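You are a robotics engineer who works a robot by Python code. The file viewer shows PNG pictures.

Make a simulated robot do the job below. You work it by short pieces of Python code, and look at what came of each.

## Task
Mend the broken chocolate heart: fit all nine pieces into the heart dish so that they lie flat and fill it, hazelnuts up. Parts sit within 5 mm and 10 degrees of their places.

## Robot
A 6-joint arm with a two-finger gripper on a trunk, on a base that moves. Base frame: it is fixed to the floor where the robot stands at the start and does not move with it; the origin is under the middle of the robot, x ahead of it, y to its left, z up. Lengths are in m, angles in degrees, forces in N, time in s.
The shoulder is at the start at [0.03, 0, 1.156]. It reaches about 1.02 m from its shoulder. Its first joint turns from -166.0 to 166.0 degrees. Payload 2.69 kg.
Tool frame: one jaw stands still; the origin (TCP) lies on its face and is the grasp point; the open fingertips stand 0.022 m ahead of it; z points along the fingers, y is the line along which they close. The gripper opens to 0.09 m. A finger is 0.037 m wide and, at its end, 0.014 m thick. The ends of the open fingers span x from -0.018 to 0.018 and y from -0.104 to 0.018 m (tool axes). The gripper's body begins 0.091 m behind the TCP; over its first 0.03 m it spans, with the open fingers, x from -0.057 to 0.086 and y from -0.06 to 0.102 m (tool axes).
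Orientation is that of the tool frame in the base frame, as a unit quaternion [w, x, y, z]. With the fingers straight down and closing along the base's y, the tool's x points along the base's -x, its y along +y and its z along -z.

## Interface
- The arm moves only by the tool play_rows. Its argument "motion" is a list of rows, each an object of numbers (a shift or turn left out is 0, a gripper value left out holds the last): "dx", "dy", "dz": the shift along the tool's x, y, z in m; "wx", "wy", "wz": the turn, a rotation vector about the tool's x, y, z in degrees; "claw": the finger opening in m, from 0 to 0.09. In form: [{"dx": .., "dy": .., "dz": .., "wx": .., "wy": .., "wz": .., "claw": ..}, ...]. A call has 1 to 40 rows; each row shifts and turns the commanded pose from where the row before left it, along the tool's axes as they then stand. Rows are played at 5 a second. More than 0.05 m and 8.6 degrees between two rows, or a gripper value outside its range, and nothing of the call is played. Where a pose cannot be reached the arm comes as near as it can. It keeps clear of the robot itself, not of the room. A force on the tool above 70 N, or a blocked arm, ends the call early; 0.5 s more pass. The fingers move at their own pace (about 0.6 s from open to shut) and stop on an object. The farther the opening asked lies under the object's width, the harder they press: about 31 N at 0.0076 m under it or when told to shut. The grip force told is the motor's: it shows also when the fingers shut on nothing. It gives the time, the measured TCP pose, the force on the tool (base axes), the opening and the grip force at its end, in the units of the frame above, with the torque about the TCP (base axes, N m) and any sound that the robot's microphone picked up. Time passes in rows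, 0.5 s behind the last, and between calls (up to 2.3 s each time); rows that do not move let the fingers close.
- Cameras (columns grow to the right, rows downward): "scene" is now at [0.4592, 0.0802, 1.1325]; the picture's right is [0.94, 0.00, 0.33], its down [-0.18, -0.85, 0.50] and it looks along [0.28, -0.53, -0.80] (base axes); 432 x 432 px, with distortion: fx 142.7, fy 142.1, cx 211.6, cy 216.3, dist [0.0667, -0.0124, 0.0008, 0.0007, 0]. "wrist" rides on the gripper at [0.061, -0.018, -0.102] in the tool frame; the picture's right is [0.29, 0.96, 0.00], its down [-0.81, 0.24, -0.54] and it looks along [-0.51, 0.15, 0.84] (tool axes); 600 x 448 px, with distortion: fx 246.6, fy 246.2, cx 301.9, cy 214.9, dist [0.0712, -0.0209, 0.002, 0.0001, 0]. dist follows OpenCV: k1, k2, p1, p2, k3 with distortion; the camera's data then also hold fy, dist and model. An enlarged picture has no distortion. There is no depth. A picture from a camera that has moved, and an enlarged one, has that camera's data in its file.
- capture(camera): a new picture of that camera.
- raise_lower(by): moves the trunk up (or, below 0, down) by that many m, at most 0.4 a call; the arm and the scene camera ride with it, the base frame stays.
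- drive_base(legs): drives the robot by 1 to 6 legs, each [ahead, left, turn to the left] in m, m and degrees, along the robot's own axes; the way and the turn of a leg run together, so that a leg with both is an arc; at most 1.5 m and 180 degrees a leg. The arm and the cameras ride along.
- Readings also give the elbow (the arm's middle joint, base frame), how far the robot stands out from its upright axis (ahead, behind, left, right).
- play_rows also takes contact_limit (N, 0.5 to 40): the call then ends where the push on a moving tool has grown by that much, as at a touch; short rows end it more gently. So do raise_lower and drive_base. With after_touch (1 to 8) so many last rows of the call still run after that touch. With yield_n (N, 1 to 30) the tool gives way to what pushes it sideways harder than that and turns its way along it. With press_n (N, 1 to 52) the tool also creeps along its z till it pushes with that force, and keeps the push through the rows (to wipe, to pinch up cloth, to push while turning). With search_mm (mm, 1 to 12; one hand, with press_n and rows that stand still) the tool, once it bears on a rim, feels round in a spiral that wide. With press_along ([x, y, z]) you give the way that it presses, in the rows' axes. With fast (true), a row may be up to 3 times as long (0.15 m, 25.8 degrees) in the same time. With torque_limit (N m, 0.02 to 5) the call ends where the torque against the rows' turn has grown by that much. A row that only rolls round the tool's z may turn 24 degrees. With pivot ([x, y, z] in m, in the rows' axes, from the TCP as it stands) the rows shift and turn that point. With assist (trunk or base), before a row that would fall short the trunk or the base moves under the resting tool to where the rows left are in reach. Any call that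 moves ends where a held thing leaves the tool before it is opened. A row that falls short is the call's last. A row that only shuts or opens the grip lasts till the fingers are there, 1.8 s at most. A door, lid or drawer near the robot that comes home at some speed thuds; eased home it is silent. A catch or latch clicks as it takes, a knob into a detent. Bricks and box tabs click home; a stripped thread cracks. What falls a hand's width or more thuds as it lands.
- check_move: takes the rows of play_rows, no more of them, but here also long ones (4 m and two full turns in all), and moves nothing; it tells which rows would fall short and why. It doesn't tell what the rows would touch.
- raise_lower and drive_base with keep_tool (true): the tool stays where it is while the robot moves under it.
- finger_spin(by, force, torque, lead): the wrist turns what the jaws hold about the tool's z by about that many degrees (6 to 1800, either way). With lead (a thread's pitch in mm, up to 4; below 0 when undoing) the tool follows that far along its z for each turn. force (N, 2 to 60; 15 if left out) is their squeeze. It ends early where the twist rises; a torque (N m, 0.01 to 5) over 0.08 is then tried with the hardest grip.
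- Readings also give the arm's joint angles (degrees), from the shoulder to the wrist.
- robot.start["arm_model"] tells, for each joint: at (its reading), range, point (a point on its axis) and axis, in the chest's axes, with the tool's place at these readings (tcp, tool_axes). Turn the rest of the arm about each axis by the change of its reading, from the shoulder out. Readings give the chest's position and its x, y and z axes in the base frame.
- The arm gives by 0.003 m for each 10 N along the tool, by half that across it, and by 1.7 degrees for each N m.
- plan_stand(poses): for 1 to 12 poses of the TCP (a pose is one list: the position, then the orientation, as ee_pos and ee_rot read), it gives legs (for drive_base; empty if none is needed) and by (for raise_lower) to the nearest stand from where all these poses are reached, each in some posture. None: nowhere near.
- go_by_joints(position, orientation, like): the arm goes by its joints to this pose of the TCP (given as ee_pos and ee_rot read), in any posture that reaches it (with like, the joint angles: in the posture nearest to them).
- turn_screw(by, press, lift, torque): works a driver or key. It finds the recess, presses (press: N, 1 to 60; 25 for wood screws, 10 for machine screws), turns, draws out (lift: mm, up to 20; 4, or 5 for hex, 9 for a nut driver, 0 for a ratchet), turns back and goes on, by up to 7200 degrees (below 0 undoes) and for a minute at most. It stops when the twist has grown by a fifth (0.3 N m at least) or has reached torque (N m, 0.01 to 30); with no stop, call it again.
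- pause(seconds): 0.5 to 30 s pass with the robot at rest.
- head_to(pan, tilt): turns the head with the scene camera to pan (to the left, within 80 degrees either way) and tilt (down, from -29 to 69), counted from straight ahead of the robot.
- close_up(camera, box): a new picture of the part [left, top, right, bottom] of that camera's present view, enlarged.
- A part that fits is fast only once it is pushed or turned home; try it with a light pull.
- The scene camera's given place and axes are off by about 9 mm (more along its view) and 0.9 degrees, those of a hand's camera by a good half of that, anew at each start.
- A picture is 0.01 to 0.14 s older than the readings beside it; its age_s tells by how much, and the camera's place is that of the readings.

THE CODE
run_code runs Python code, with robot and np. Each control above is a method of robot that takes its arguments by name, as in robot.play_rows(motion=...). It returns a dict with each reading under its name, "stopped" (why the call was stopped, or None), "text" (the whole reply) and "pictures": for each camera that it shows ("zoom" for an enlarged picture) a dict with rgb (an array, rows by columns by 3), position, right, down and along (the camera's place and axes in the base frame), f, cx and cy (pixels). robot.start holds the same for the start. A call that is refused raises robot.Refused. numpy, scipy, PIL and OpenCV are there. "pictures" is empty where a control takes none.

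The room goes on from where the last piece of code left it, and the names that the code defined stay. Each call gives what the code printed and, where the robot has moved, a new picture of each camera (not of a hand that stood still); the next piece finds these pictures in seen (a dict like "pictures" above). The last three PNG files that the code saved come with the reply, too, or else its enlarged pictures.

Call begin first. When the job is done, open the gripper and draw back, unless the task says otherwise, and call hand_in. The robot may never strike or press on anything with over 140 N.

Request:
begin()

```text
The code runs in /workdir/runs/start0.
time: 0.0
ee_pos: [0.4267, 0.0238, 1.0655]
ee_rot: [-0.001, 0.0, 1.0, -0.001]
ft_force: [-0.6, 0.2, 0.6]
wrist_torque: [0.04, -0.01, -0.01]
width: 0.0899
grasp_force: 0.1
joint angles: [-3.4, 9.9, 0.0, 126.9, 0.0, 43.2, 3.4]
elbow: [0.1381, 0.0058, 1.5476]
trunk travel left (down, up): [-0.225, 0.315]
robot x, y, heading: [-0.0002, 0.0002, 0.1]
stands out: [0.498, 0.27, 0.27, 0.27]
chest position: [0.0022, 0.0004, 1.1554]
chest axes: [[1.0, 0.0, -0.0021], [0.0, 1.0, -0.0001], [0.0021, 0.0001, 1.0]]
head pan, tilt: [-19.5, 32.0]
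at 0 s; pictures: scene, wrist
```

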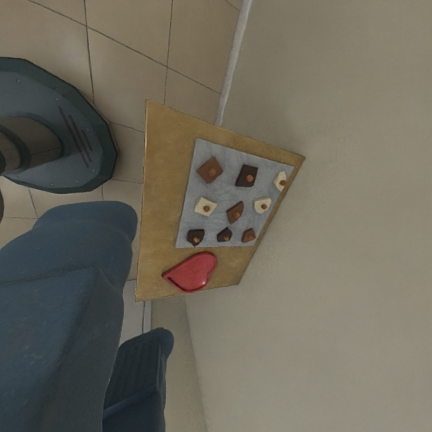

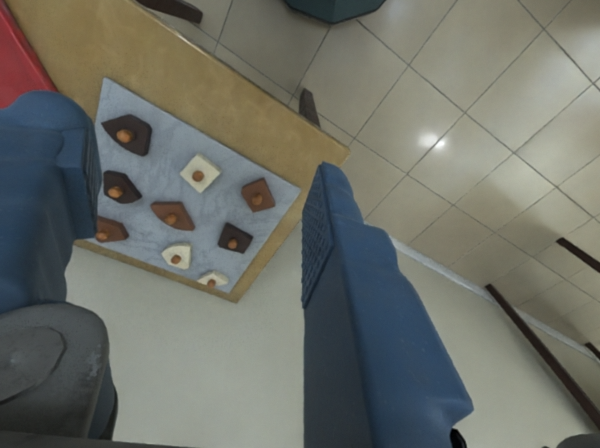

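```python
import json
def show(d,ind=0):
    for k,v in d.items():
        if k=='rgb': print(' '*ind,k,v.shape)
        elif isinstance(v,dict): print(' '*ind,k); show(v,ind+2)
        else: print(' '*ind,k,v)
show(robot.start)
r=robot.close_up(camera='scene',box=[130,110,330,310])
show(r)
```

```text
stopped None
 text time: 0.0
ee_pos: [0.4267, 0.0238, 1.0655]
ee_rot: [-0.001, 0.0, 1.0, -0.001]
ft_force: [-0.6, 0.2, 0.6]
wrist_torque: [0.04, -0.01, -0.01]
width: 0.0899
grasp_force: 0.1
joint angles: [-3.4, 9.9, 0.0, 126.9, 0.0, 43.2, 3.4]
elbow: [0.1381, 0.0058, 1.5476]
trunk travel left (down, up): [-0.225, 0.315]
robot x, y, heading: [-0.0002, 0.0002, 0.1]
stands out: [0.498, 0.27, 0.27, 0.27]
chest position: [0.0022, 0.0004, 1.1554]
chest axes: [[1.0, 0.0, -0.0021], [0.0, 1.0, -0.0001], [0.0021, 0.0001, 1.0]]
head pan, tilt: [-19.5, 32.0]
 time 0.0
 ee_pos [0.4267, 0.0238, 1.0655]
 ee_rot [-0.001, 0.0, 1.0, -0.001]
 ft_force [-0.6, 0.2, 0.6]
 wrist_torque [0.04, -0.01, -0.01]
 width 0.0899
 grasp_force 0.1
 joint angles [-3.4, 9.9, 0.0, 126.9, 0.0, 43.2, 3.4]
 elbow [0.1381, 0.0058, 1.5476]
 trunk travel left (down, up) [-0.225, 0.315]
 robot x, y, heading [-0.0002, 0.0002, 0.1]
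 stands out [0.498, 0.27, 0.27, 0.27]
 chest position [0.0022, 0.0004, 1.1554]
 chest axes [[1.0, 0.0, -0.0021], [0.0, 1.0, -0.0001], [0.0021, 0.0001, 1.0]]
 head pan, tilt [-19.5, 32.0]
 pictures
   scene
     position [0.4592 0.0802 1.1325]
     right [9.430e-01 1.000e-04 3.329e-01]
     down [-0.1763 -0.8482  0.4995]
     along [ 0.2824 -0.5297 -0.7998]
     f 142.7
     cx 211.6
     cy 216.3
     fy 142.1
     dist [ 0.0667 -0.0124  0.0008  0.0007  0.    ]
     model radial
     age_s 0.047
     rgb (432, 432, 3)
   wrist
     position [0.3636 0.0053 1.1663]
     right [-0.2878  0.9577  0.0013]
     down [0.8095 0.2426 0.5347]
     along [ 0.5118  0.1549 -0.8451]
     f 246.6
     cx 301.9
     cy 214.9
     fy 246.2
     dist [ 0.0712 -0.0209  0.002   0.0001  0.    ]
     model radial
     age_s 0.02
     rgb (448, 600, 3)
 arm_model
   at [-3.39, 9.86, 0.0, 126.88, -0.01, 43.2, 3.4]
   range [[-164.0, 164.0], [-84.0, 118.0], [0.0, 0.0], [2.0, 147.0], [-164.0, 164.0], [-115.0, 115.0], [-172.0, 172.0]]
   point [[0.0279, -0.0001, -0.1724], [0.0275, -0.0001, 0.0007], [0.0481, 0.0011, 0.1207], [0.1349, 0.0063, 0.3938], [0.2458, 0.0128, 0.3339], [0.4203, 0.0232, 0.1489], [0.4206, 0.0232, 0.0789]]
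   axis [[0.0021, 0.0001, -1.0], [-0.0591, 0.9982, 0.0], [0.0, 0.0, 0.0], [-0.0591, 0.9982, 0.0], [0.6857, 0.0406, -0.7267], [-0.0593, 0.9982, -0.0002], [0.0033, 0.0, -1.0]]
   slides [False, False, False, False, False, False, False]
   tcp [0.4211, 0.0232, -0.0891]
   tool_axes [[-1.0, 0.0, -0.0033], [0.0, 1.0, 0.0], [0.0033, 0.0, -1.0]]
 stopped None
 text 2.21 times; it has an f, cx and cy of its own
 2.21 times; it has an f, cx and cy of its own 
 pictures
   zoom
     position [0.4592 0.0802 1.1325]
     right [9.430e-01 1.000e-04 3.329e-01]
     down [-0.1763 -0.8482  0.4995]
     along [ 0.2824 -0.5297 -0.7998]
     f 316.0
     cx 178.4
     cy 229.2
     age_s 0.047
     rgb (432, 432, 3)
at 0 s; pictures: 002_zoom.png
```

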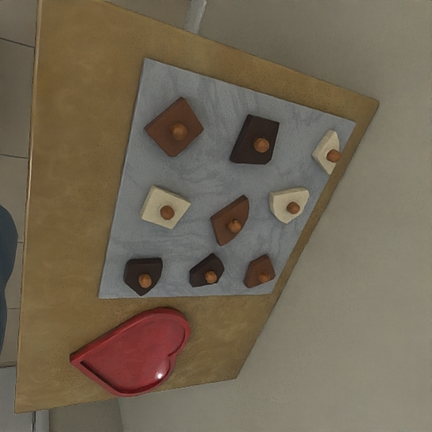

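```python
import cv2, numpy as np
from PIL import Image
from scipy.spatial.transform import Rotation as Rot
np.set_printoptions(precision=4,suppress=True,linewidth=150)
def Kof(p): return np.array([[p['f'],0,p['cx']],[0,p.get('fy',p['f']),p['cy']],[0,0,1.]])
def Dof(p): return np.array(p.get('dist',[0,0,0,0,0]),float)
def Rof(p):
    R=np.array([p['right'],p['down'],p['along']],float).T
    u,s,vt=np.linalg.svd(R); return u@vt
def rays(p,uv):
    uv=np.array(uv,float).reshape(-1,1,2)
    n=cv2.undistortPointsIter(uv,Kof(p),Dof(p),None,None,(3,50,1e-9)).reshape(-1,2)
    d=np.c_[n,np.ones(len(n))]@Rof(p).T
    return d/np.linalg.norm(d,axis=1)[:,None]
def proj(p,X):
    X=np.array(X,float).reshape(-1,3)
    c=(X-np.array(p['position']))@Rof(p)
    return cv2.projectPoints(c,np.zeros(3),np.zeros(3),Kof(p),Dof(p))[0].reshape(-1,2)
def onz(p,uv,z):
    d=rays(p,uv); o=np.array(p['position'])
    return o+d*((z-o[2])/d[:,2])[:,None]
def tri(obs):
    A=np.zeros((3,3));b=np.zeros(3)
    for p,uv in obs:
        d=rays(p,uv)[0];M=np.eye(3)-np.outer(d,d);A+=M;b+=M@np.array(p['position'])
    X=np.linalg.solve(A,b)
    return X,[np.round(proj(p,X)[0]-uv,1) for p,uv in obs]
S=robot.start['pictures']['scene'];W=robot.start['pictures']['wrist']
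for a,b in [((196,240),(124,136)),((207,208),(198,176)),((213,173),(257,200)),((249,178),(233,244)),((236,215),(171,218)),((226,237),(115,192)),((264,207),(176,259)),((196,138),(301,190)),((147,100),(350,151)),((305,157),(237,302))]:
    print(tri([(S,a),(W,b)]))
Image.fromarray(S['rgb']).resize((1080,1080),Image.BICUBIC).save('s.png')
```

```text
(array([ 0.5206, -0.1954,  0.8224]), [array([-0.2, -0.1]), array([-0.4,  0.3])])
(array([ 0.5595, -0.1042,  0.8081]), [array([-0.4, -0.3]), array([-0.7,  0.5])])
(array([ 0.5734, -0.0099,  0.8129]), [array([-0.8, -0.7]), array([-1.2,  1. ])])
(array([ 0.6731, -0.0324,  0.8152]), [array([-0.4, -0.3]), array([-0.5,  0.5])])
(array([ 0.6447, -0.138 ,  0.8175]), [array([-0.5, -0.4]), array([-0.9,  0.9])])
(array([ 0.6213, -0.2211,  0.8119]), [array([-0.1, -0.1]), array([-0.3,  0.2])])
(array([ 0.7373, -0.1274,  0.8178]), [array([-0.9, -0.5]), array([-1.1,  1.4])])
(array([0.5451, 0.0585, 0.7882]), [array([-0.1, -0.1]), array([-0.1,  0.1])])
(array([0.4623, 0.1166, 0.7731]), [array([0.1, 0.1]), array([ 0.1, -0. ])])
(array([ 0.8754, -0.0011,  0.7819]), [array([-1.1, -0.4]), array([-0.8,  1.4])])
at 0 s; pictures: s.png
```

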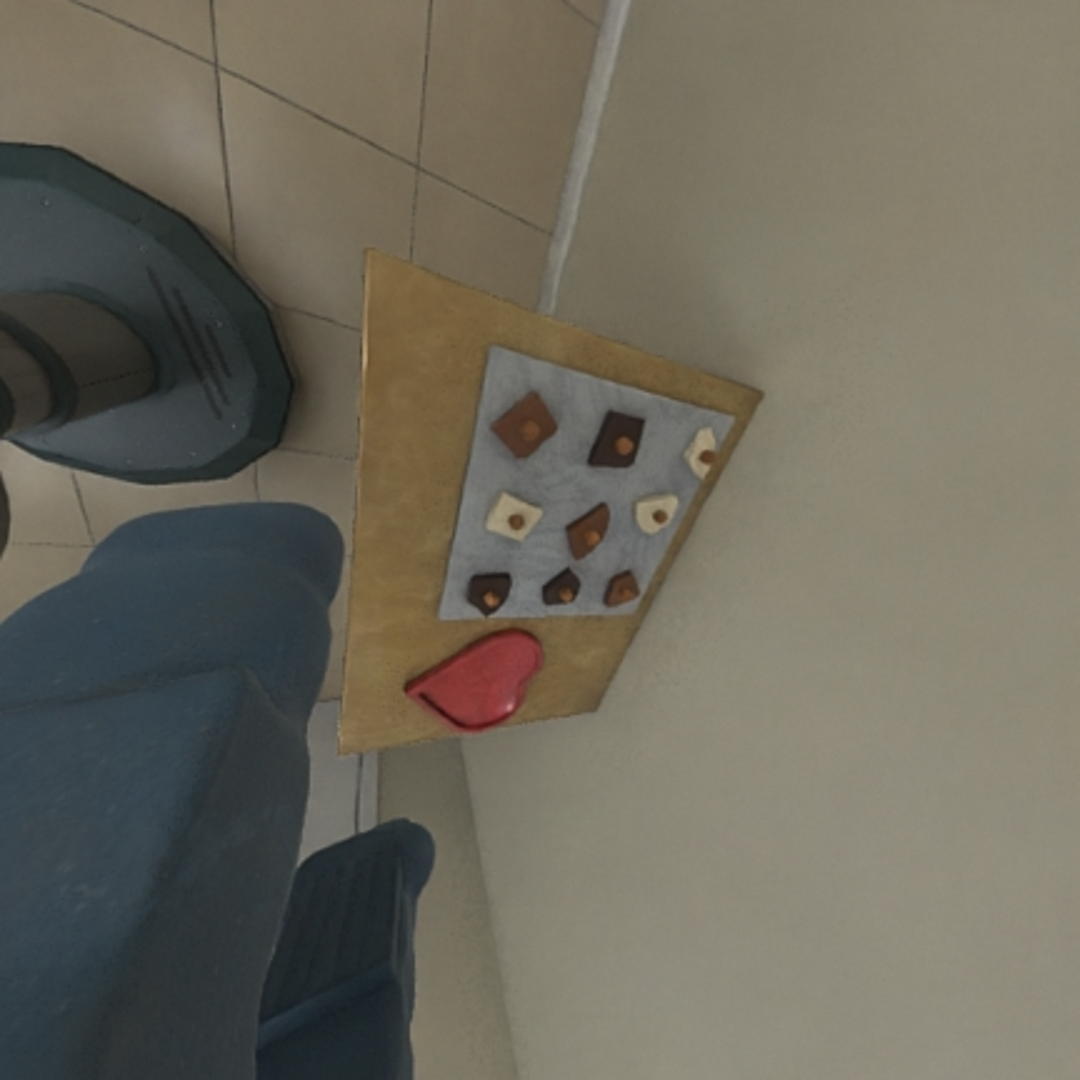

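```python
def q2R(q): return Rot.from_quat([q[1],q[2],q[3],q[0]]).as_matrix()
def R2q(R):
    q=Rot.from_matrix(R).as_quat(); return [q[3],q[0],q[1],q[2]]
ST={'r':robot.start}
def pose():
    r=ST['r']; return np.array(r['ee_pos'],float),q2R(r['ee_rot'])
R0=np.diag([-1.,1,-1])
def Rdown(yaw,tiltv=(0,0,0)):
    return Rot.from_rotvec(np.radians(tiltv)).as_matrix()@Rot.from_euler('z',yaw,degrees=True).as_matrix()@R0
def mkrows(p0,Ra,p1,Rb,step=0.04,astep=8.0,claw=None,nmin=1):
    rv=Rot.from_matrix(Ra.T@Rb).as_rotvec()
    n=max(nmin,int(np.ceil(np.linalg.norm(p1-p0)/step)),int(np.ceil(np.degrees(np.linalg.norm(rv))/astep)))
    rows=[];R=Ra.copy();dR=Rot.from_rotvec(rv/n).as_matrix();w=np.degrees(rv/n)
    for i in range(n):
        d=R.T@((p1-p0)/n)
        row=dict(dx=float(d[0]),dy=float(d[1]),dz=float(d[2]),wx=float(w[0]),wy=float(w[1]),wz=float(w[2]))
        if claw is not None: row['claw']=float(claw)
        rows.append(row);R=R@dR
    return rows
def brief(r):
    p=np.array(r['ee_pos']);R=q2R(r['ee_rot'])
    e=Rot.from_matrix(R@R0.T).as_euler('zyx',degrees=True)
    print('t',r['time'],'pos',p,'yaw,ty,tx',np.round(e,2),'F',r['ft_force'],'w',r['width'],'gf',r['grasp_force'],'stop',r['stopped'],'q',r['joint angles'])
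def play(rows,**kw):
    r=robot.play_rows(motion=rows,**kw);ST['r']=r;return r
def go(p1,Rb=None,step=0.04,astep=8.0,claw=None,quiet=False,**kw):
    p0,Ra=pose()
    if Rb is None: Rb=Ra
    rows=mkrows(p0,Ra,np.array(p1,float),Rb,step,astep,claw)
    for i in range(0,len(rows),40):
        r=play(rows[i:i+40],**kw)
        if r['stopped']: break
    if not quiet or r['stopped']: brief(r)
    return r
r=go([0.52,-0.18,1.03],Rdown(0))
print(r['text']); show(r['pictures'])
```

```text
t 2.4 pos [ 0.5185 -0.1816  1.0301] yaw,ty,tx [ 0.    0.11 -0.11] F [0.3, 0.8, -0.7] w 0.0899 gf 0.0 stop None q [20.4, 27.0, 0.0, 106.7, 0.0, 46.3, -20.4]
time: 2.4
ee_pos: [0.5185, -0.1816, 1.0301]
ee_rot: [-0.001, 0.0, 1.0, -0.001]
ft_force: [0.3, 0.8, -0.7]
wrist_torque: [0.03, 0.01, 0.01]
width: 0.0899
grasp_force: 0.0
joint angles: [20.4, 27.0, 0.0, 106.7, 0.0, 46.3, -20.4]
elbow: [0.2344, -0.0774, 1.5013]
joints allow a turn about the tool's z of: [190.0, -150.0]
trunk travel left (down, up): [-0.225, 0.315]
robot x, y, heading: [-0.0002, 0.0002, 0.1]
stands out: [0.591, 0.27, 0.27, 0.289]
chest position: [0.0029, -0.0008, 1.1564]
chest axes: [[1.0, -0.0001, -0.0027], [0.0001, 1.0, 0.0008], [0.0027, -0.0008, 1.0]]
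head pan, tilt: [-19.5, 32.0]
at 2 s; pictures: scene, wrist
```

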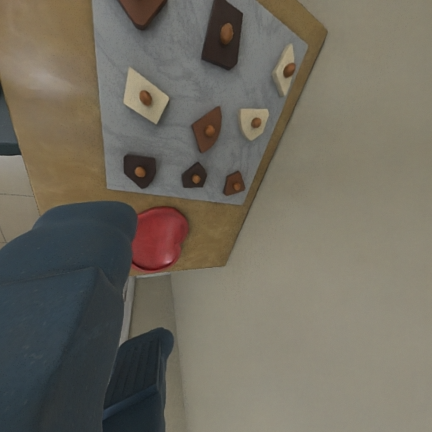

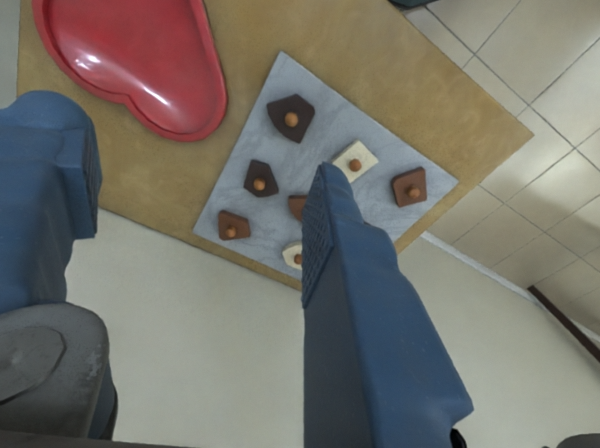

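```python
show(seen)
p,R=pose()
for c in ['scene','wrist']:
    P=seen[c]; print(c,R.T@(np.array(P['position'])-p),'\n',(R.T@Rof(P)).T)
    p0=np.array(robot.start['ee_pos']);Ra=q2R(robot.start['ee_rot']);P=robot.start['pictures'][c];print(c,Ra.T@(np.array(P['position'])-p0),'\n',(Ra.T@Rof(P)).T)
S1,W1=seen['scene'],seen['wrist']
print(tri([(S,(196,138)),(W,(301,190)),(W1,(459,181))]))
print(tri([(S,(176,247)),(W,(104,77)),(W1,(281,51)),(S1,(107,188))]))
print(tri([(S,(254,246)),(W1,(193,232)),(S1,(243,205))]))
print(tri([(S,(147,100)),(W,(350,151)),(W1,(534,135))]))
print(tri([(S,(305,157)),(W,(237,302)),(S1,(327,31))]))
print(tri([(S,(239,284)),(S1,(226,266))]))
print(onz(S,[(136,301),(163,275),(193,292),(213,252)],0.78))
```

```text
scene
   position [ 0.5518 -0.1246  1.098 ]
   right [0.9432 0.     0.3321]
   down [-0.1758 -0.8485  0.4991]
   along [ 0.2818 -0.5291 -0.8004]
   f 142.7
   cx 211.6
   cy 216.3
   fy 142.1
   dist [ 0.0667 -0.0124  0.0008  0.0007  0.    ]
   model radial
   age_s 0.033
   rgb (432, 432, 3)
 wrist
   position [ 0.4569 -0.1993  1.1319]
   right [-0.288   0.9577  0.0016]
   down [0.8092 0.2425 0.5353]
   along [ 0.5122  0.1554 -0.8447]
   f 246.6
   cx 301.9
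   cy 214.9
   fy 246.2
   dist [ 0.0712 -0.0209  0.002   0.0001  0.    ]
   model radial
   age_s 0.04
   rgb (448, 600, 3)
scene [-0.0332  0.0569 -0.0681] 
 [[-0.9426 -0.0007 -0.334 ]
 [ 0.1768 -0.8495 -0.497 ]
 [-0.2834 -0.5275  0.8009]]
scene [-0.0324  0.0563 -0.0672] 
 [[-0.9423 -0.0006 -0.3348]
 [ 0.1773 -0.8492 -0.4975]
 [-0.284  -0.5281  0.8003]]
wrist [ 0.0618 -0.0179 -0.1016] 
 [[ 0.288   0.9576 -0.0029]
 [-0.8081  0.2414 -0.5374]
 [-0.5139  0.1571  0.8434]]
wrist [ 0.0633 -0.0187 -0.1006] 
 [[ 0.2878  0.9577 -0.0026]
 [-0.8084  0.2415 -0.5368]
 [-0.5134  0.1566  0.8437]]
(array([0.5391, 0.0583, 0.8025]), [array([-1.2,  0.5]), array([0.8, 0.8]), array([-1.1,  0.9])])
(array([ 0.4604, -0.2211,  0.804 ]), [array([-1.2,  0.2]), array([1.1, 1.8]), array([0.4, 1.2]), array([0.9, 0.9])])
(array([ 0.7388, -0.2982,  0.8092]), [array([-0.6, -0.3]), array([-0.9,  2.5]), array([-0.7,  0. ])])
(array([0.4588, 0.1131, 0.7946]), [array([-1.8,  1. ]), array([1.2, 1.6]), array([-2.2,  0.9])])
(array([0.859 , 0.0015, 0.7971]), [array([-0.8, -0.1]), array([-0.1,  2.6]), array([-2.8,  2. ])])
(array([ 0.7154, -0.5501,  0.7905]), [array([-0.1,  0.1]), array([ 0.1, -0.1])])
[[ 0.3034 -0.4451  0.78  ]
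 [ 0.407  -0.3545  0.78  ]
 [ 0.5013 -0.5097  0.78  ]
 [ 0.5891 -0.3091  0.78  ]]
at 2 s; pictures: none, as the robot has not moved
```

```python
import time
n=np.array([0.967,-0.253,0]);m=np.array([0.253,0.967,0])
for z in [0,0.08]:
    for P,uv in [(W,[(395,243),(490,292),(600,355)]),(W1,[(425,235),(530,292)]),(S,[(222,120),(248,5)]),(S,[(147,310),(147,325)]),(S1,[(131,285),(126,330)])]:
        X=onz(P,uv,z); print(z,np.round(X@n,3),np.round(X@m,3))
print('table corners',np.array([[0.4588,0.1131,0],[0.859,0.0015,0],[0.7154,-0.5501,0]])@np.c_[n,m])
print(tri([(S,(186,330)),(S1,(175,330))]))
r=robot.close_up(camera='wrist',box=[200,70,400,220])
r=robot.close_up(camera='scene',box=[100,50,250,200])
```

```text
0 [0.86  0.845 0.867] [1.06  1.869 3.194]
0 [0.857 0.841] [0.96  1.848]
0 [0.877 0.874] [0.345 0.841]
0 [0.489 0.508] [-1.783 -2.114]
0 [0.459 0.42 ] [-1.413 -2.202]
0.08 [0.825 0.811 0.832] [0.994 1.747 2.981]
0.08 [0.831 0.816] [0.886 1.712]
0.08 [0.845 0.842] [0.334 0.796]
0.08 [0.485 0.502] [-1.643 -1.951]
0.08 [0.466 0.43 ] [-1.308 -2.04 ]
table corners [[ 0.415   0.2254]
 [ 0.8303  0.2188]
 [ 0.831  -0.351 ]]
(array([ 0.4309, -1.7938,  0.389 ]), [array([-0.1,  0.6]), array([ 0.1, -0.7])])
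at 2 s; pictures: 005_zoom.png, 006_zoom.png
```

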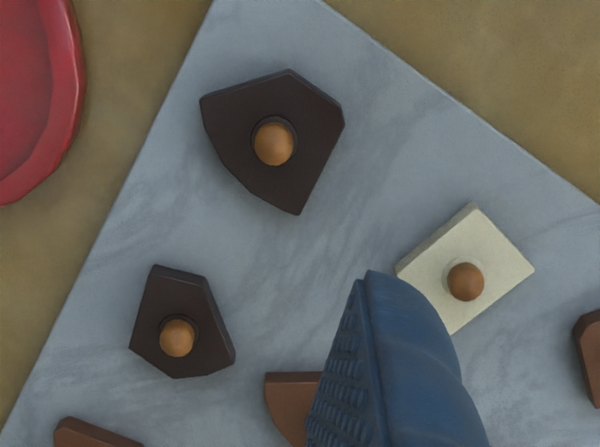

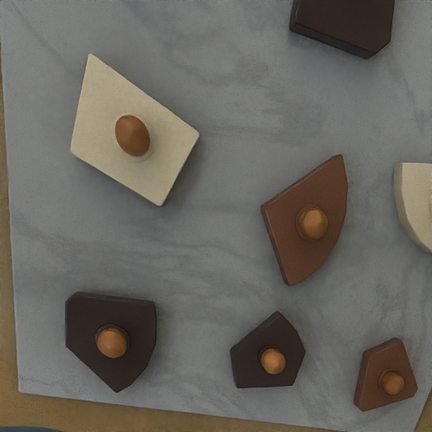

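```python
import pickle,os
VIEWS=[]
def ab(a,b,z): return n*a+m*b+np.array([0,0,z])
def tiles(cam,P,pts,zoom=3,maxn=12):
    H,Wd=P['rgb'].shape[:2]
    c=(np.array(pts)-np.array(P['position']))@Rof(P)
    ok=(c[:,2]>0.02)&(np.hypot(c[:,0],c[:,1])/c[:,2]<1.75)
    uv=proj(P,np.array(pts)[ok]); uv=uv[(uv[:,0]>0)&(uv[:,0]<Wd)&(uv[:,1]>0)&(uv[:,1]<H)]
    if len(uv)<3: return []
    lo=uv.min(0);hi=uv.max(0);w=Wd/zoom;h=H/zoom
    nx=max(1,int(np.ceil((hi[0]-lo[0])/w-0.1)));ny=max(1,int(np.ceil((hi[1]-lo[1])/h-0.1)))
    xs=np.linspace(lo[0],hi[0]-w,nx) if nx>1 else [(lo[0]+hi[0]-w)/2]
    ys=np.linspace(lo[1],hi[1]-h,ny) if ny>1 else [(lo[1]+hi[1]-h)/2]
    out=[]
    for x in xs:
        for y in ys:
            x=float(np.clip(x,0,Wd-w));y=float(np.clip(y,0,H-h))
            k=((uv[:,0]>x)&(uv[:,0]<x+w)&(uv[:,1]>y)&(uv[:,1]<y+h)).sum()
            if k>=2: out.append((k,[x,y,x+w,y+h]))
    out.sort(key=lambda t:-t[0])
    return [robot.close_up(camera=cam,box=b)['pictures']['zoom'] for k,b in out[:maxn]]
GRID=np.array([ab(a,b,0.805) for a in np.arange(0.44,0.81,0.02) for b in np.arange(-0.34,0.21,0.02)])
def settle(t=0.5):
    r=robot.pause(seconds=t);ST['r']=r;return r
def shoot(pts=GRID,zoom=3,cams=('wrist','scene'),store=True):
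    r=settle()
    v=dict(p=np.array(r['ee_pos']),R=q2R(r['ee_rot']),q=r['joint angles'],w=r['width'],chest=(r['chest position'],r['chest axes']))
    for c in cams:
        P=robot.capture(camera=c)['pictures'][c]
        v[c]=P; v[c+'_t']=tiles(c,P,pts,zoom)
    if store: VIEWS.append(v)
    return v
t0=time.time()
v=shoot();print(time.time()-t0,len(v['wrist_t']),len(v['scene_t']))
for c in ['wrist','scene']: print(v['R'].T@(np.array(v[c]['position'])-v['p']),[ (t['position'],t['f'],t['cx'],t['cy']) for t in v[c+'_t']][:3])
print(v['p'])
go(ab(0.62,0.10,0.98),Rdown(-15));v=shoot()
print(v['p'])
for c in ['wrist','scene']: print(v['R'].T@(np.array(v[c]['position'])-v['p']))
Image.fromarray(v['wrist']['rgb']).save('a.png')
```

```text
27.03137969970703 6 4
[ 0.0617 -0.0179 -0.1017] [(array([ 0.4572, -0.1993,  1.1319]), 743.4, 428.2, 193.5), (array([ 0.4572, -0.1993,  1.1319]), 741.4, -4.2, 193.5), (array([ 0.4572, -0.1993,  1.1319]), 763.6, 866.7, 640.9)]
[-0.0333  0.0569 -0.0682] [(array([ 0.5521, -0.1246,  1.098 ]), 434.2, 139.7, 222.9), (array([ 0.5521, -0.1246,  1.098 ]), 435.2, 553.1, 222.9), (array([ 0.5521, -0.1246,  1.098 ]), 442.6, 139.0, 633.8)]
[ 0.5187 -0.1816  1.03  ]
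t 4.7 pos [ 0.6235 -0.0599  0.9819] yaw,ty,tx [-14.7   -0.26   0.2 ] F [0.0, -0.5, 0.0] w 0.0899 gf 0.0 stop None q [5.8, 39.3, 0.0, 92.9, 0.2, 47.4, 8.9]
[ 0.6234 -0.06    0.982 ]
[ 0.0612 -0.0191 -0.1015]
[-0.0337  0.0574 -0.0685]
at 5 s; pictures: scene, wrist, a.png
```

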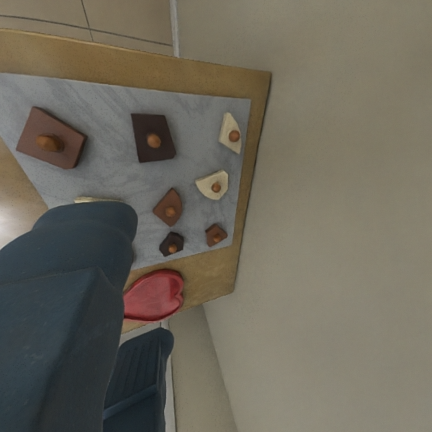

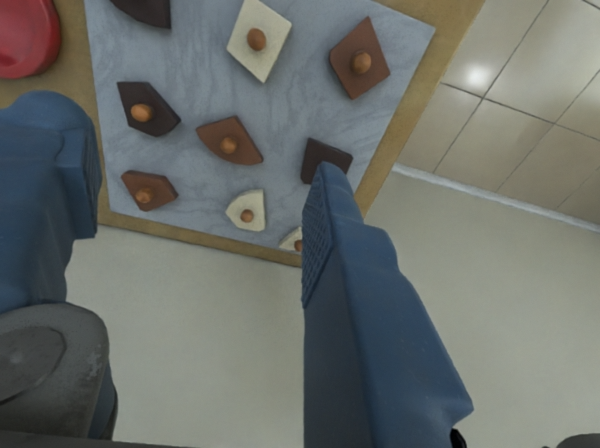

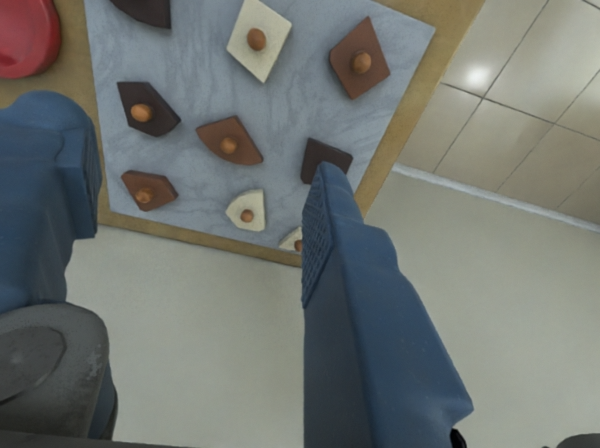

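```python
def tilt_ab(ta,tb):  # rotvec about table axes a and b (deg)
    return n*ta+m*tb
for pos,R in [(ab(0.60,-0.20,0.98),Rdown(-15)),(ab(0.58,-0.10,1.0),Rdown(-15,tilt_ab(0,22))),(ab(0.58,-0.22,0.98),Rdown(-75)),(ab(0.60,0.0,1.0),Rdown(-120))]:
    go(pos,R);v=shoot()
    print(v['R'].T@(np.array(v['wrist']['position'])-v['p']),len(v['wrist_t']),len(v['scene_t']))
Image.fromarray(np.vstack([np.hstack([v['wrist']['rgb'][:432],v['scene']['rgb']]) for v in VIEWS[-4:-1]])).save('a.png')
```

```text
t 7.4 pos [ 0.5298 -0.3437  0.9763] yaw,ty,tx [-15.29  -0.23  -0.03] F [1.0, 0.5, 0.1] w 0.0899 gf 0.0 stop None q [34.7, 41.0, 0.0, 90.6, 0.3, 48.1, -19.6]
[ 0.0617 -0.0194 -0.1024] 6 4
t 9.8 pos [ 0.5352 -0.2426  1.0015] yaw,ty,tx [-16.22  21.43   5.92] F [0.2, 0.3, 0.7] w 0.0899 gf 0.0 stop None q [24.1, 45.6, 0.0, 80.2, -3.7, 75.9, -7.4]
[ 0.0609 -0.0187 -0.1021] 9 6
t 12.4 pos [ 0.5038 -0.3603  0.9804] yaw,ty,tx [-74.89  -0.03   0.41] F [0.2, 0.0, 0.1] w 0.0899 gf 0.0 stop None q [37.4, 39.6, 0.0, 92.7, 0.5, 47.6, 37.3]
[ 0.0594 -0.0181 -0.1032] 6 4
t 14.7 pos [ 0.5809 -0.1535  1.0003] yaw,ty,tx [-120.25    0.26   -0.01] F [0.4, 0.7, 0.6] w 0.0899 gf 0.0 stop None q [15.3, 35.2, 0.0, 97.5, -0.3, 47.3, 105.0]
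[ 0.0612 -0.0199 -0.1   ] 6 6
at 15 s; pictures: scene, wrist, a.png
```

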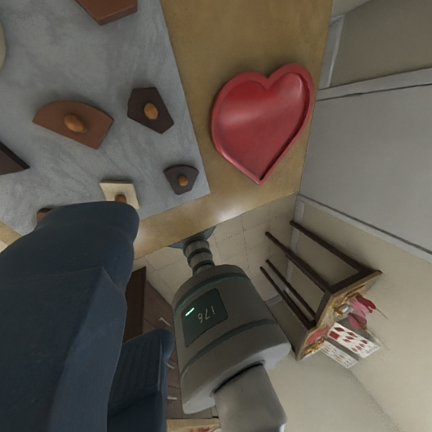

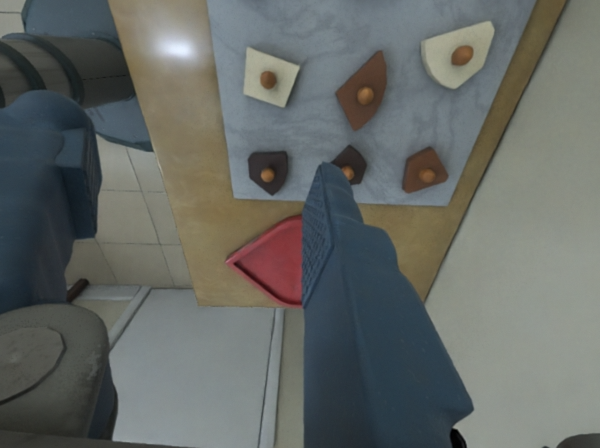

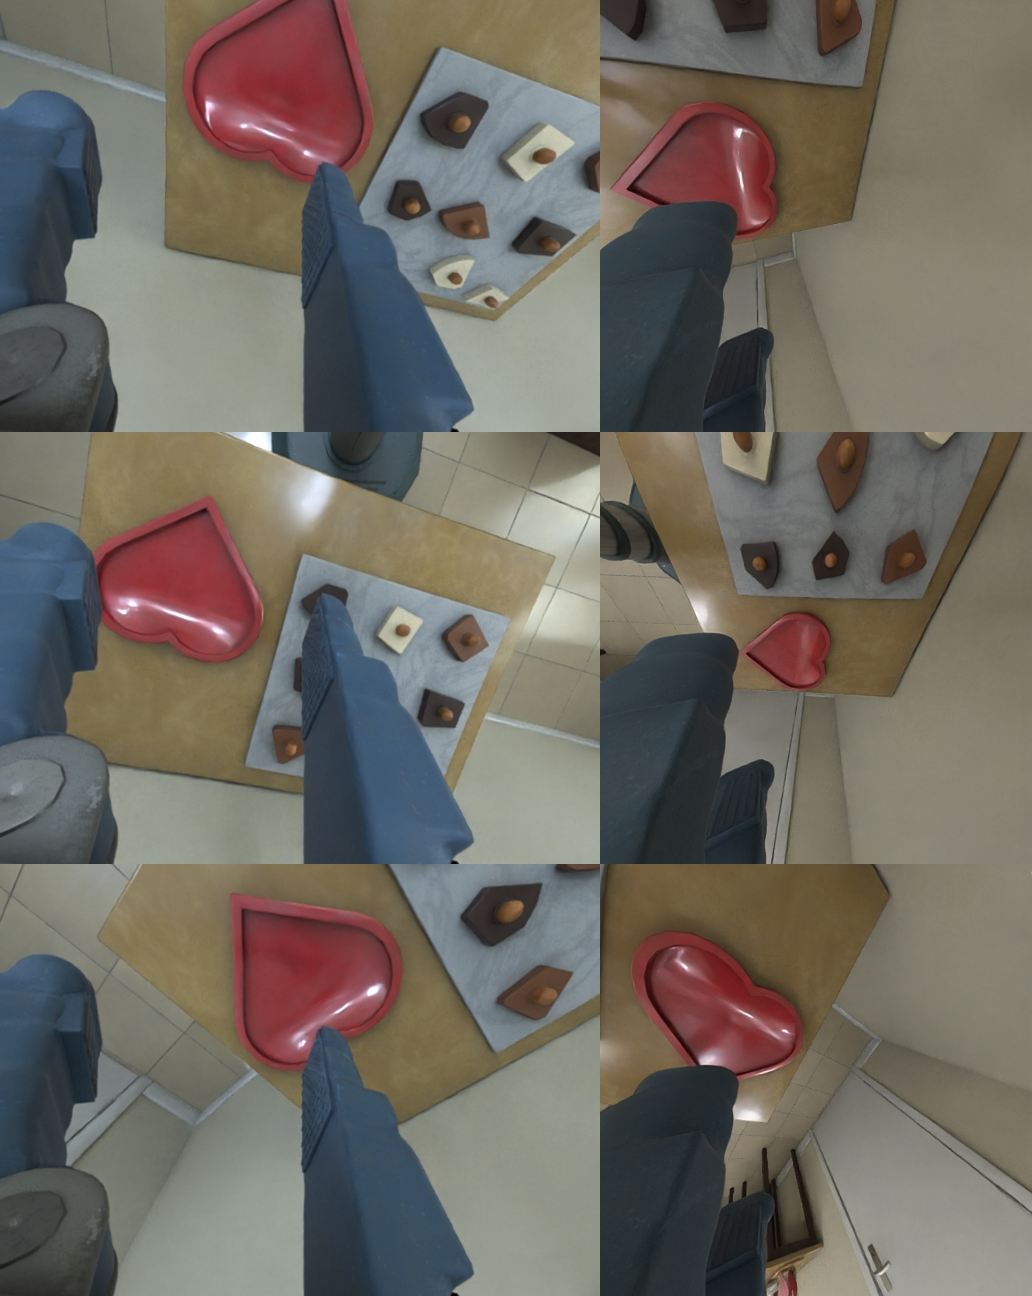

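```python
for pos,R in [(ab(0.62,0.02,1.02),Rdown(-60)),(ab(0.62,0.08,1.04),Rdown(-15,tilt_ab(0,20))),(ab(0.62,0.08,1.0),Rdown(40)),(ab(0.60,-0.15,1.0),Rdown(75)),(ab(0.60,0.0,0.97),Rdown(75))]:
    go(pos,R);v=shoot()
    print(v['R'].T@(np.array(v['wrist']['position'])-v['p']),len(v['wrist_t']),len(v['scene_t']))
Image.fromarray(np.vstack([np.hstack([v['wrist']['rgb'][:432],v['scene']['rgb']]) for v in VIEWS[-5:-1]])).save('a.png')
pickle.dump(VIEWS,open('views.pkl','wb'))
```

```text
t 17.2 pos [ 0.6055 -0.1347  1.0189] yaw,ty,tx [-59.59  -0.2   -0.11] F [0.1, -0.1, 0.5] w 0.0899 gf 0.1 stop None q [13.2, 35.7, 0.0, 93.0, -0.1, 51.0, 46.5]
[ 0.0625 -0.0197 -0.1014] 6 4
t 19.6 pos [ 0.6189 -0.0785  1.0403] yaw,ty,tx [-16.22  19.49   5.39] F [-0.4, -0.2, -0.1] w 0.0899 gf 0.0 stop None q [8.5, 46.5, 0.0, 71.3, 2.2, 82.1, 6.1]
[ 0.0613 -0.0189 -0.1023] 4 4
t 22.0 pos [ 0.6196 -0.0808  1.0007] yaw,ty,tx [40.6  -0.32  0.12] F [1.1, -1.7, 0.3] w 0.0899 gf 0.1 stop None q [7.8, 37.6, 0.0, 92.7, 0.1, 49.2, -48.3]
[ 0.0609 -0.0182 -0.1025] 4 6
t 24.3 pos [ 0.5411 -0.2949  0.9987] yaw,ty,tx [75.05  0.23  0.11] F [-0.1, -0.5, -0.7] w 0.0899 gf 0.0 stop None q [30.1, 37.5, 0.0, 93.3, -0.1, 49.3, -105.1]
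[ 0.0627 -0.018  -0.1033] 6 6
t 26.2 pos [ 0.5796 -0.1533  0.9733] yaw,ty,tx [74.89 -0.18  0.14] F [0.0, -0.5, 0.2] w 0.0899 gf 0.0 stop None q [15.7, 37.4, 0.0, 98.4, 0.3, 43.9, -90.7]
[ 0.0609 -0.0185 -0.1012] 6 6
at 27 s; pictures: scene, wrist, a.png
```

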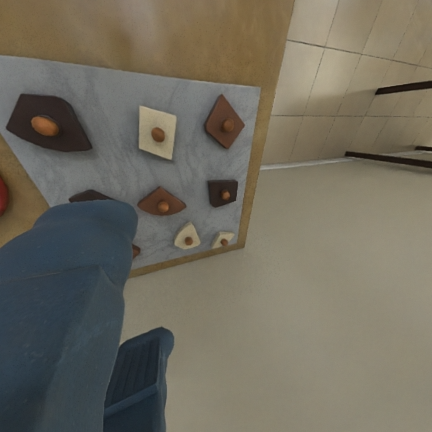

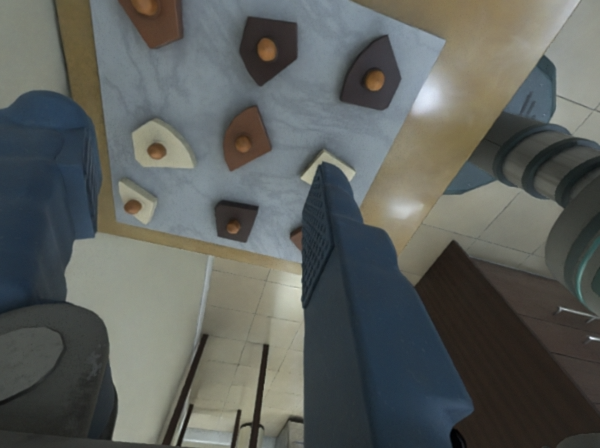

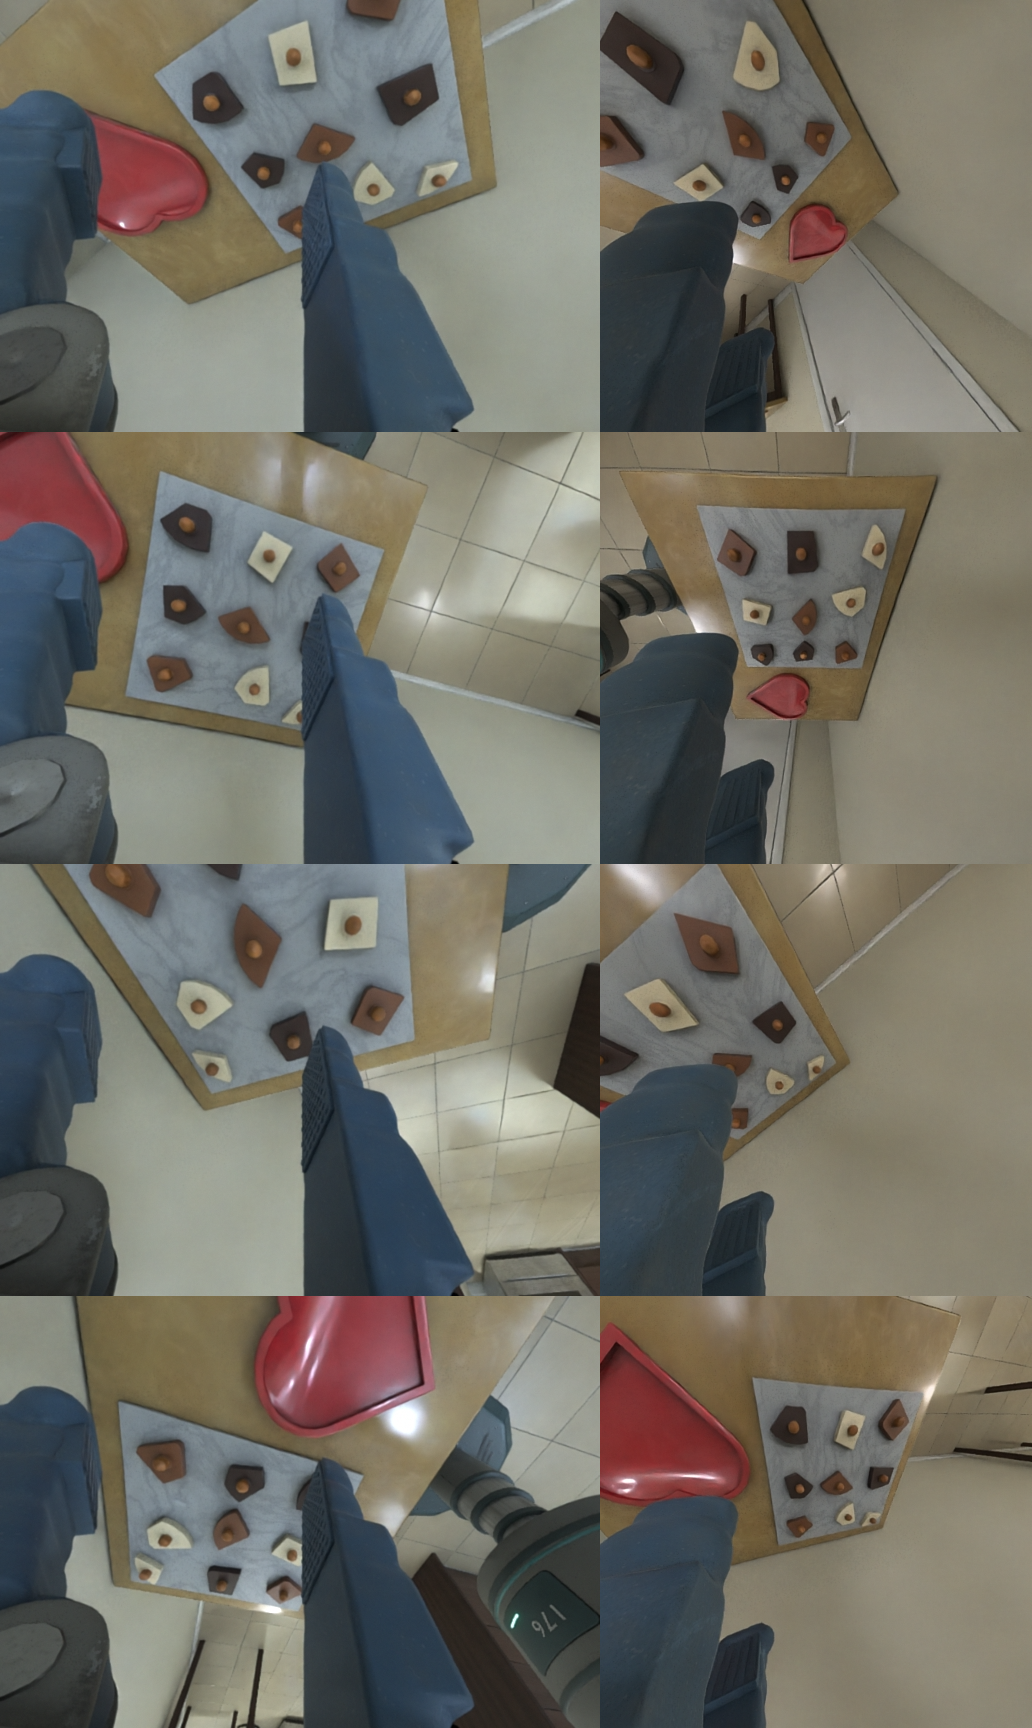

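```python
n=n/np.linalg.norm(n);m=m/np.linalg.norm(m)
TAB=np.c_[n,m,[0,0,1.]]   # table->base
def toab(X): return np.array(X)@TAB
def campose(v,c):
    if c+'_pose' in v: return v[c+'_pose']
    return np.array(v[c]['position']),Rof(v[c])
# finger masks in the full pictures
MASK={'wrist':np.ones((448,600),np.uint8),'scene':np.ones((432,432),np.uint8)}
cv2.fillPoly(MASK['wrist'],[np.array([(0,104),(25,87),(60,88),(92,112),(106,175),(102,240),(76,246),(72,300),(105,315),(122,400),(122,448),(0,448)]),np.array([(298,448),(298,205),(318,158),(344,163),(366,218),(392,230),(404,270),(478,408),(470,448)])],0)
cv2.fillPoly(MASK['scene'],[np.array([(0,245),(48,203),(100,197),(130,202),(141,215),(135,270),(124,336),(160,323),(178,335),(168,432),(0,432)])],0)
def sample(v,c,X,pose=None,usemask=True,full=True):
    """X (...,3) base points -> rgb, valid"""
    o,R=pose if pose is not None else campose(v,c)
    C=(X-o)@R; z=np.maximum(C[...,2],1e-3); x=C[...,0]/z;y=C[...,1]/z
    P=v[c];k=Dof(P);r2=x*x+y*y;rad=1+k[0]*r2+k[1]*r2*r2
    u=(x*rad+2*k[2]*x*y+k[3]*(r2+2*x*x))*P['f']+P['cx'];w=(y*rad+k[2]*(r2+2*y*y)+2*k[3]*x*y)*P['fy']+P['cy']
    u=u.astype(np.float32);w=w.astype(np.float32)
    H,Wd=P['rgb'].shape[:2]
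    inside=(C[...,2]>0.01)&(r2<4)&(u>0)&(u<Wd-1)&(w>0)&(w<H-1)
    out=cv2.remap(P['rgb'],u,w,cv2.INTER_CUBIC); 
    best=np.zeros(x.shape); 
    for T in v.get(c+'_t',[]):
        uu=(x*T['f']+T['cx']).astype(np.float32);ww=(y*T['f']+T['cy']).astype(np.float32)
        h,wd=T['rgb'].shape[:2]
        d=np.minimum(np.minimum(uu,wd-1-uu),np.minimum(ww,h-1-ww))
        d=np.where((d>1)&(C[...,2]>0.01),d+T['f'],0)
        k_=d>best
        if k_.any():
            out[k_]=cv2.remap(T['rgb'],uu,ww,cv2.INTER_LINEAR)[k_];best[k_]=d[k_]
    valid=(best>0)|(inside&full)
    if usemask: valid&=~((cv2.remap(MASK[c],u,w,cv2.INTER_NEAREST)==0)&inside)
    out[~valid]=0
    return out,valid
class Ortho:
    def __init__(s,a0,a1,b0,b1,res): s.a1=a1;s.b1=b1;s.res=res;s.H=int(round((a1-a0)/res));s.W=int(round((b1-b0)/res))
    def ab(s,uv): uv=np.array(uv,float);return np.stack([s.a1-uv[...,1]*s.res,s.b1-uv[...,0]*s.res],-1)
    def px(s,p): p=np.array(p,float);return np.stack([(s.b1-p[...,1])/s.res,(s.a1-p[...,0])/s.res],-1)
    def X(s,uv,z):
        q=s.ab(uv);return q[...,:1]*n+q[...,1:]*m+np.array([0,0,z])
    def grid(s,z): return s.X(np.stack(np.meshgrid(np.arange(s.W),np.arange(s.H)),-1),z)
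    def img(s,v,c,z,**kw): return sample(v,c,s.grid(z),**kw)
O=Ortho(0.40,0.85,-0.37,0.24,0.0005)
ims=[O.img(VIEWS[i],c,0.803)[0] for i,c in [(0,'wrist'),(3,'wrist'),(7,'wrist'),(7,'scene')]]
Image.fromarray(np.vstack([np.hstack(ims[:2]),np.hstack(ims[2:])])).resize((1830,1350)).save('a.png')
```

```text
at 27 s; pictures: a.png
```

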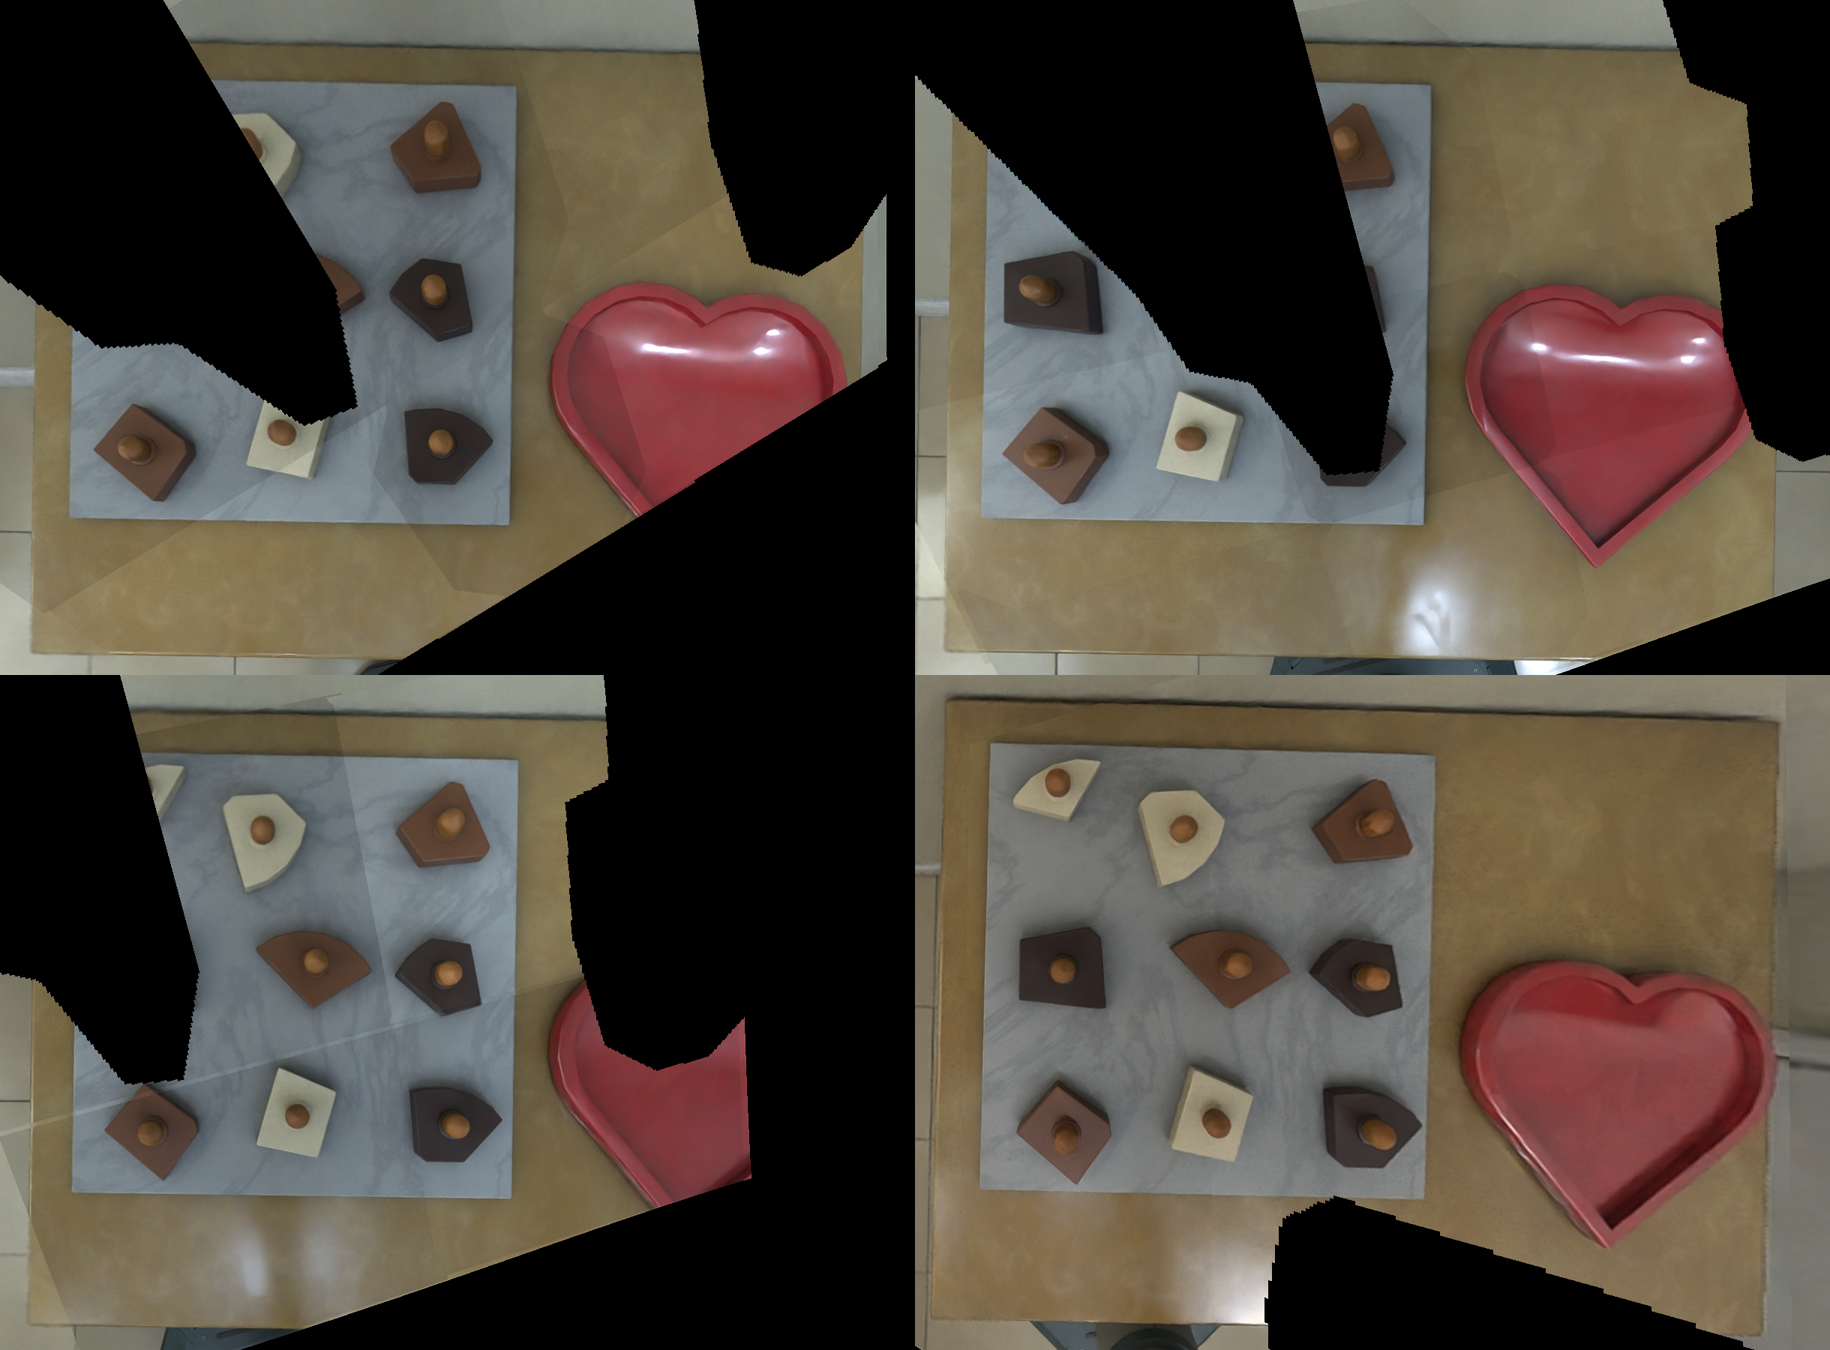

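```python
from scipy.optimize import least_squares
from scipy import ndimage as ndi, sparse
ZB,ZT=0.803,0.800
G0=O.ab(np.stack(np.meshgrid(np.arange(O.W),np.arange(O.H)),-1))
inboard=(G0[...,0]>0.507)&(G0[...,0]<0.786)&(G0[...,1]>-0.094)&(G0[...,1]<0.184)
nearboard=(G0[...,0]>0.492)&(G0[...,0]<0.81)&(G0[...,1]>-0.113)&(G0[...,1]<0.203)
intable=(G0[...,0]>0.425)&(G0[...,0]<0.808)&(G0[...,1]>-0.325)&(G0[...,1]<0.205)&~nearboard
def texture(v,c,O=O,zb=None,zt=None,inboard=inboard,intable=intable):
    zb=ZB if zb is None else zb; zt=ZT if zt is None else zt
    X=O.grid(zt); X[...,2]=np.where(inboard,zb,zt)
    acc=np.zeros((O.H,O.W),np.float32);wt=np.zeros_like(acc)
    for T in v[c+'_t']:
        vv=dict(v);vv[c+'_t']=[T]
        im,ok=sample(vv,c,X,full=False)
        if ok.sum()<500: continue
        f=cv2.GaussianBlur(im.astype(np.float32),(0,0),1.0)+1
        r_,g_,b_=f[...,0],f[...,1],f[...,2]
        gray=f.mean(-1)
        mb=inboard&ok&(b_>0.95*r_)&(b_<1.35*r_)&(gray>72)&(gray<215)
        mt=intable&ok&(g_>0.72*r_)&(g_<0.95*r_)&(b_<0.72*r_)&(gray>55)
        k=int(0.008/O.res)|1
        mk=cv2.erode(cv2.morphologyEx((mb|mt).astype(np.uint8),cv2.MORPH_CLOSE,np.ones((3,3),np.uint8)),np.ones((k,k),np.uint8)).astype(np.float32)
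        L=np.log(cv2.GaussianBlur(im.astype(np.float32).mean(-1),(0,0),0.0005/O.res)+5)
        s=0.003/O.res
        hp=L-cv2.GaussianBlur(L*mk,(0,0),s)/(cv2.GaussianBlur(mk,(0,0),s)+1e-6)
        acc+=np.clip(hp,-0.06,0.06)*mk;wt+=mk
    return acc/np.maximum(wt,1),(wt>0)
t0=time.time()
TEX={(i,c):texture(v,c) for i,v in enumerate(VIEWS) for c in ['wrist','scene']}
print(time.time()-t0)
ims=[np.clip(128+TEX[k][0]*3000,0,255).astype(np.uint8) for k in [(0,'wrist'),(3,'wrist'),(7,'wrist'),(7,'scene')]]
Image.fromarray(np.vstack([np.hstack(ims[:2]),np.hstack(ims[2:])])).resize((1830,1350)).save('a.png')
```

```text
49.75628423690796
at 27 s; pictures: a.png
```

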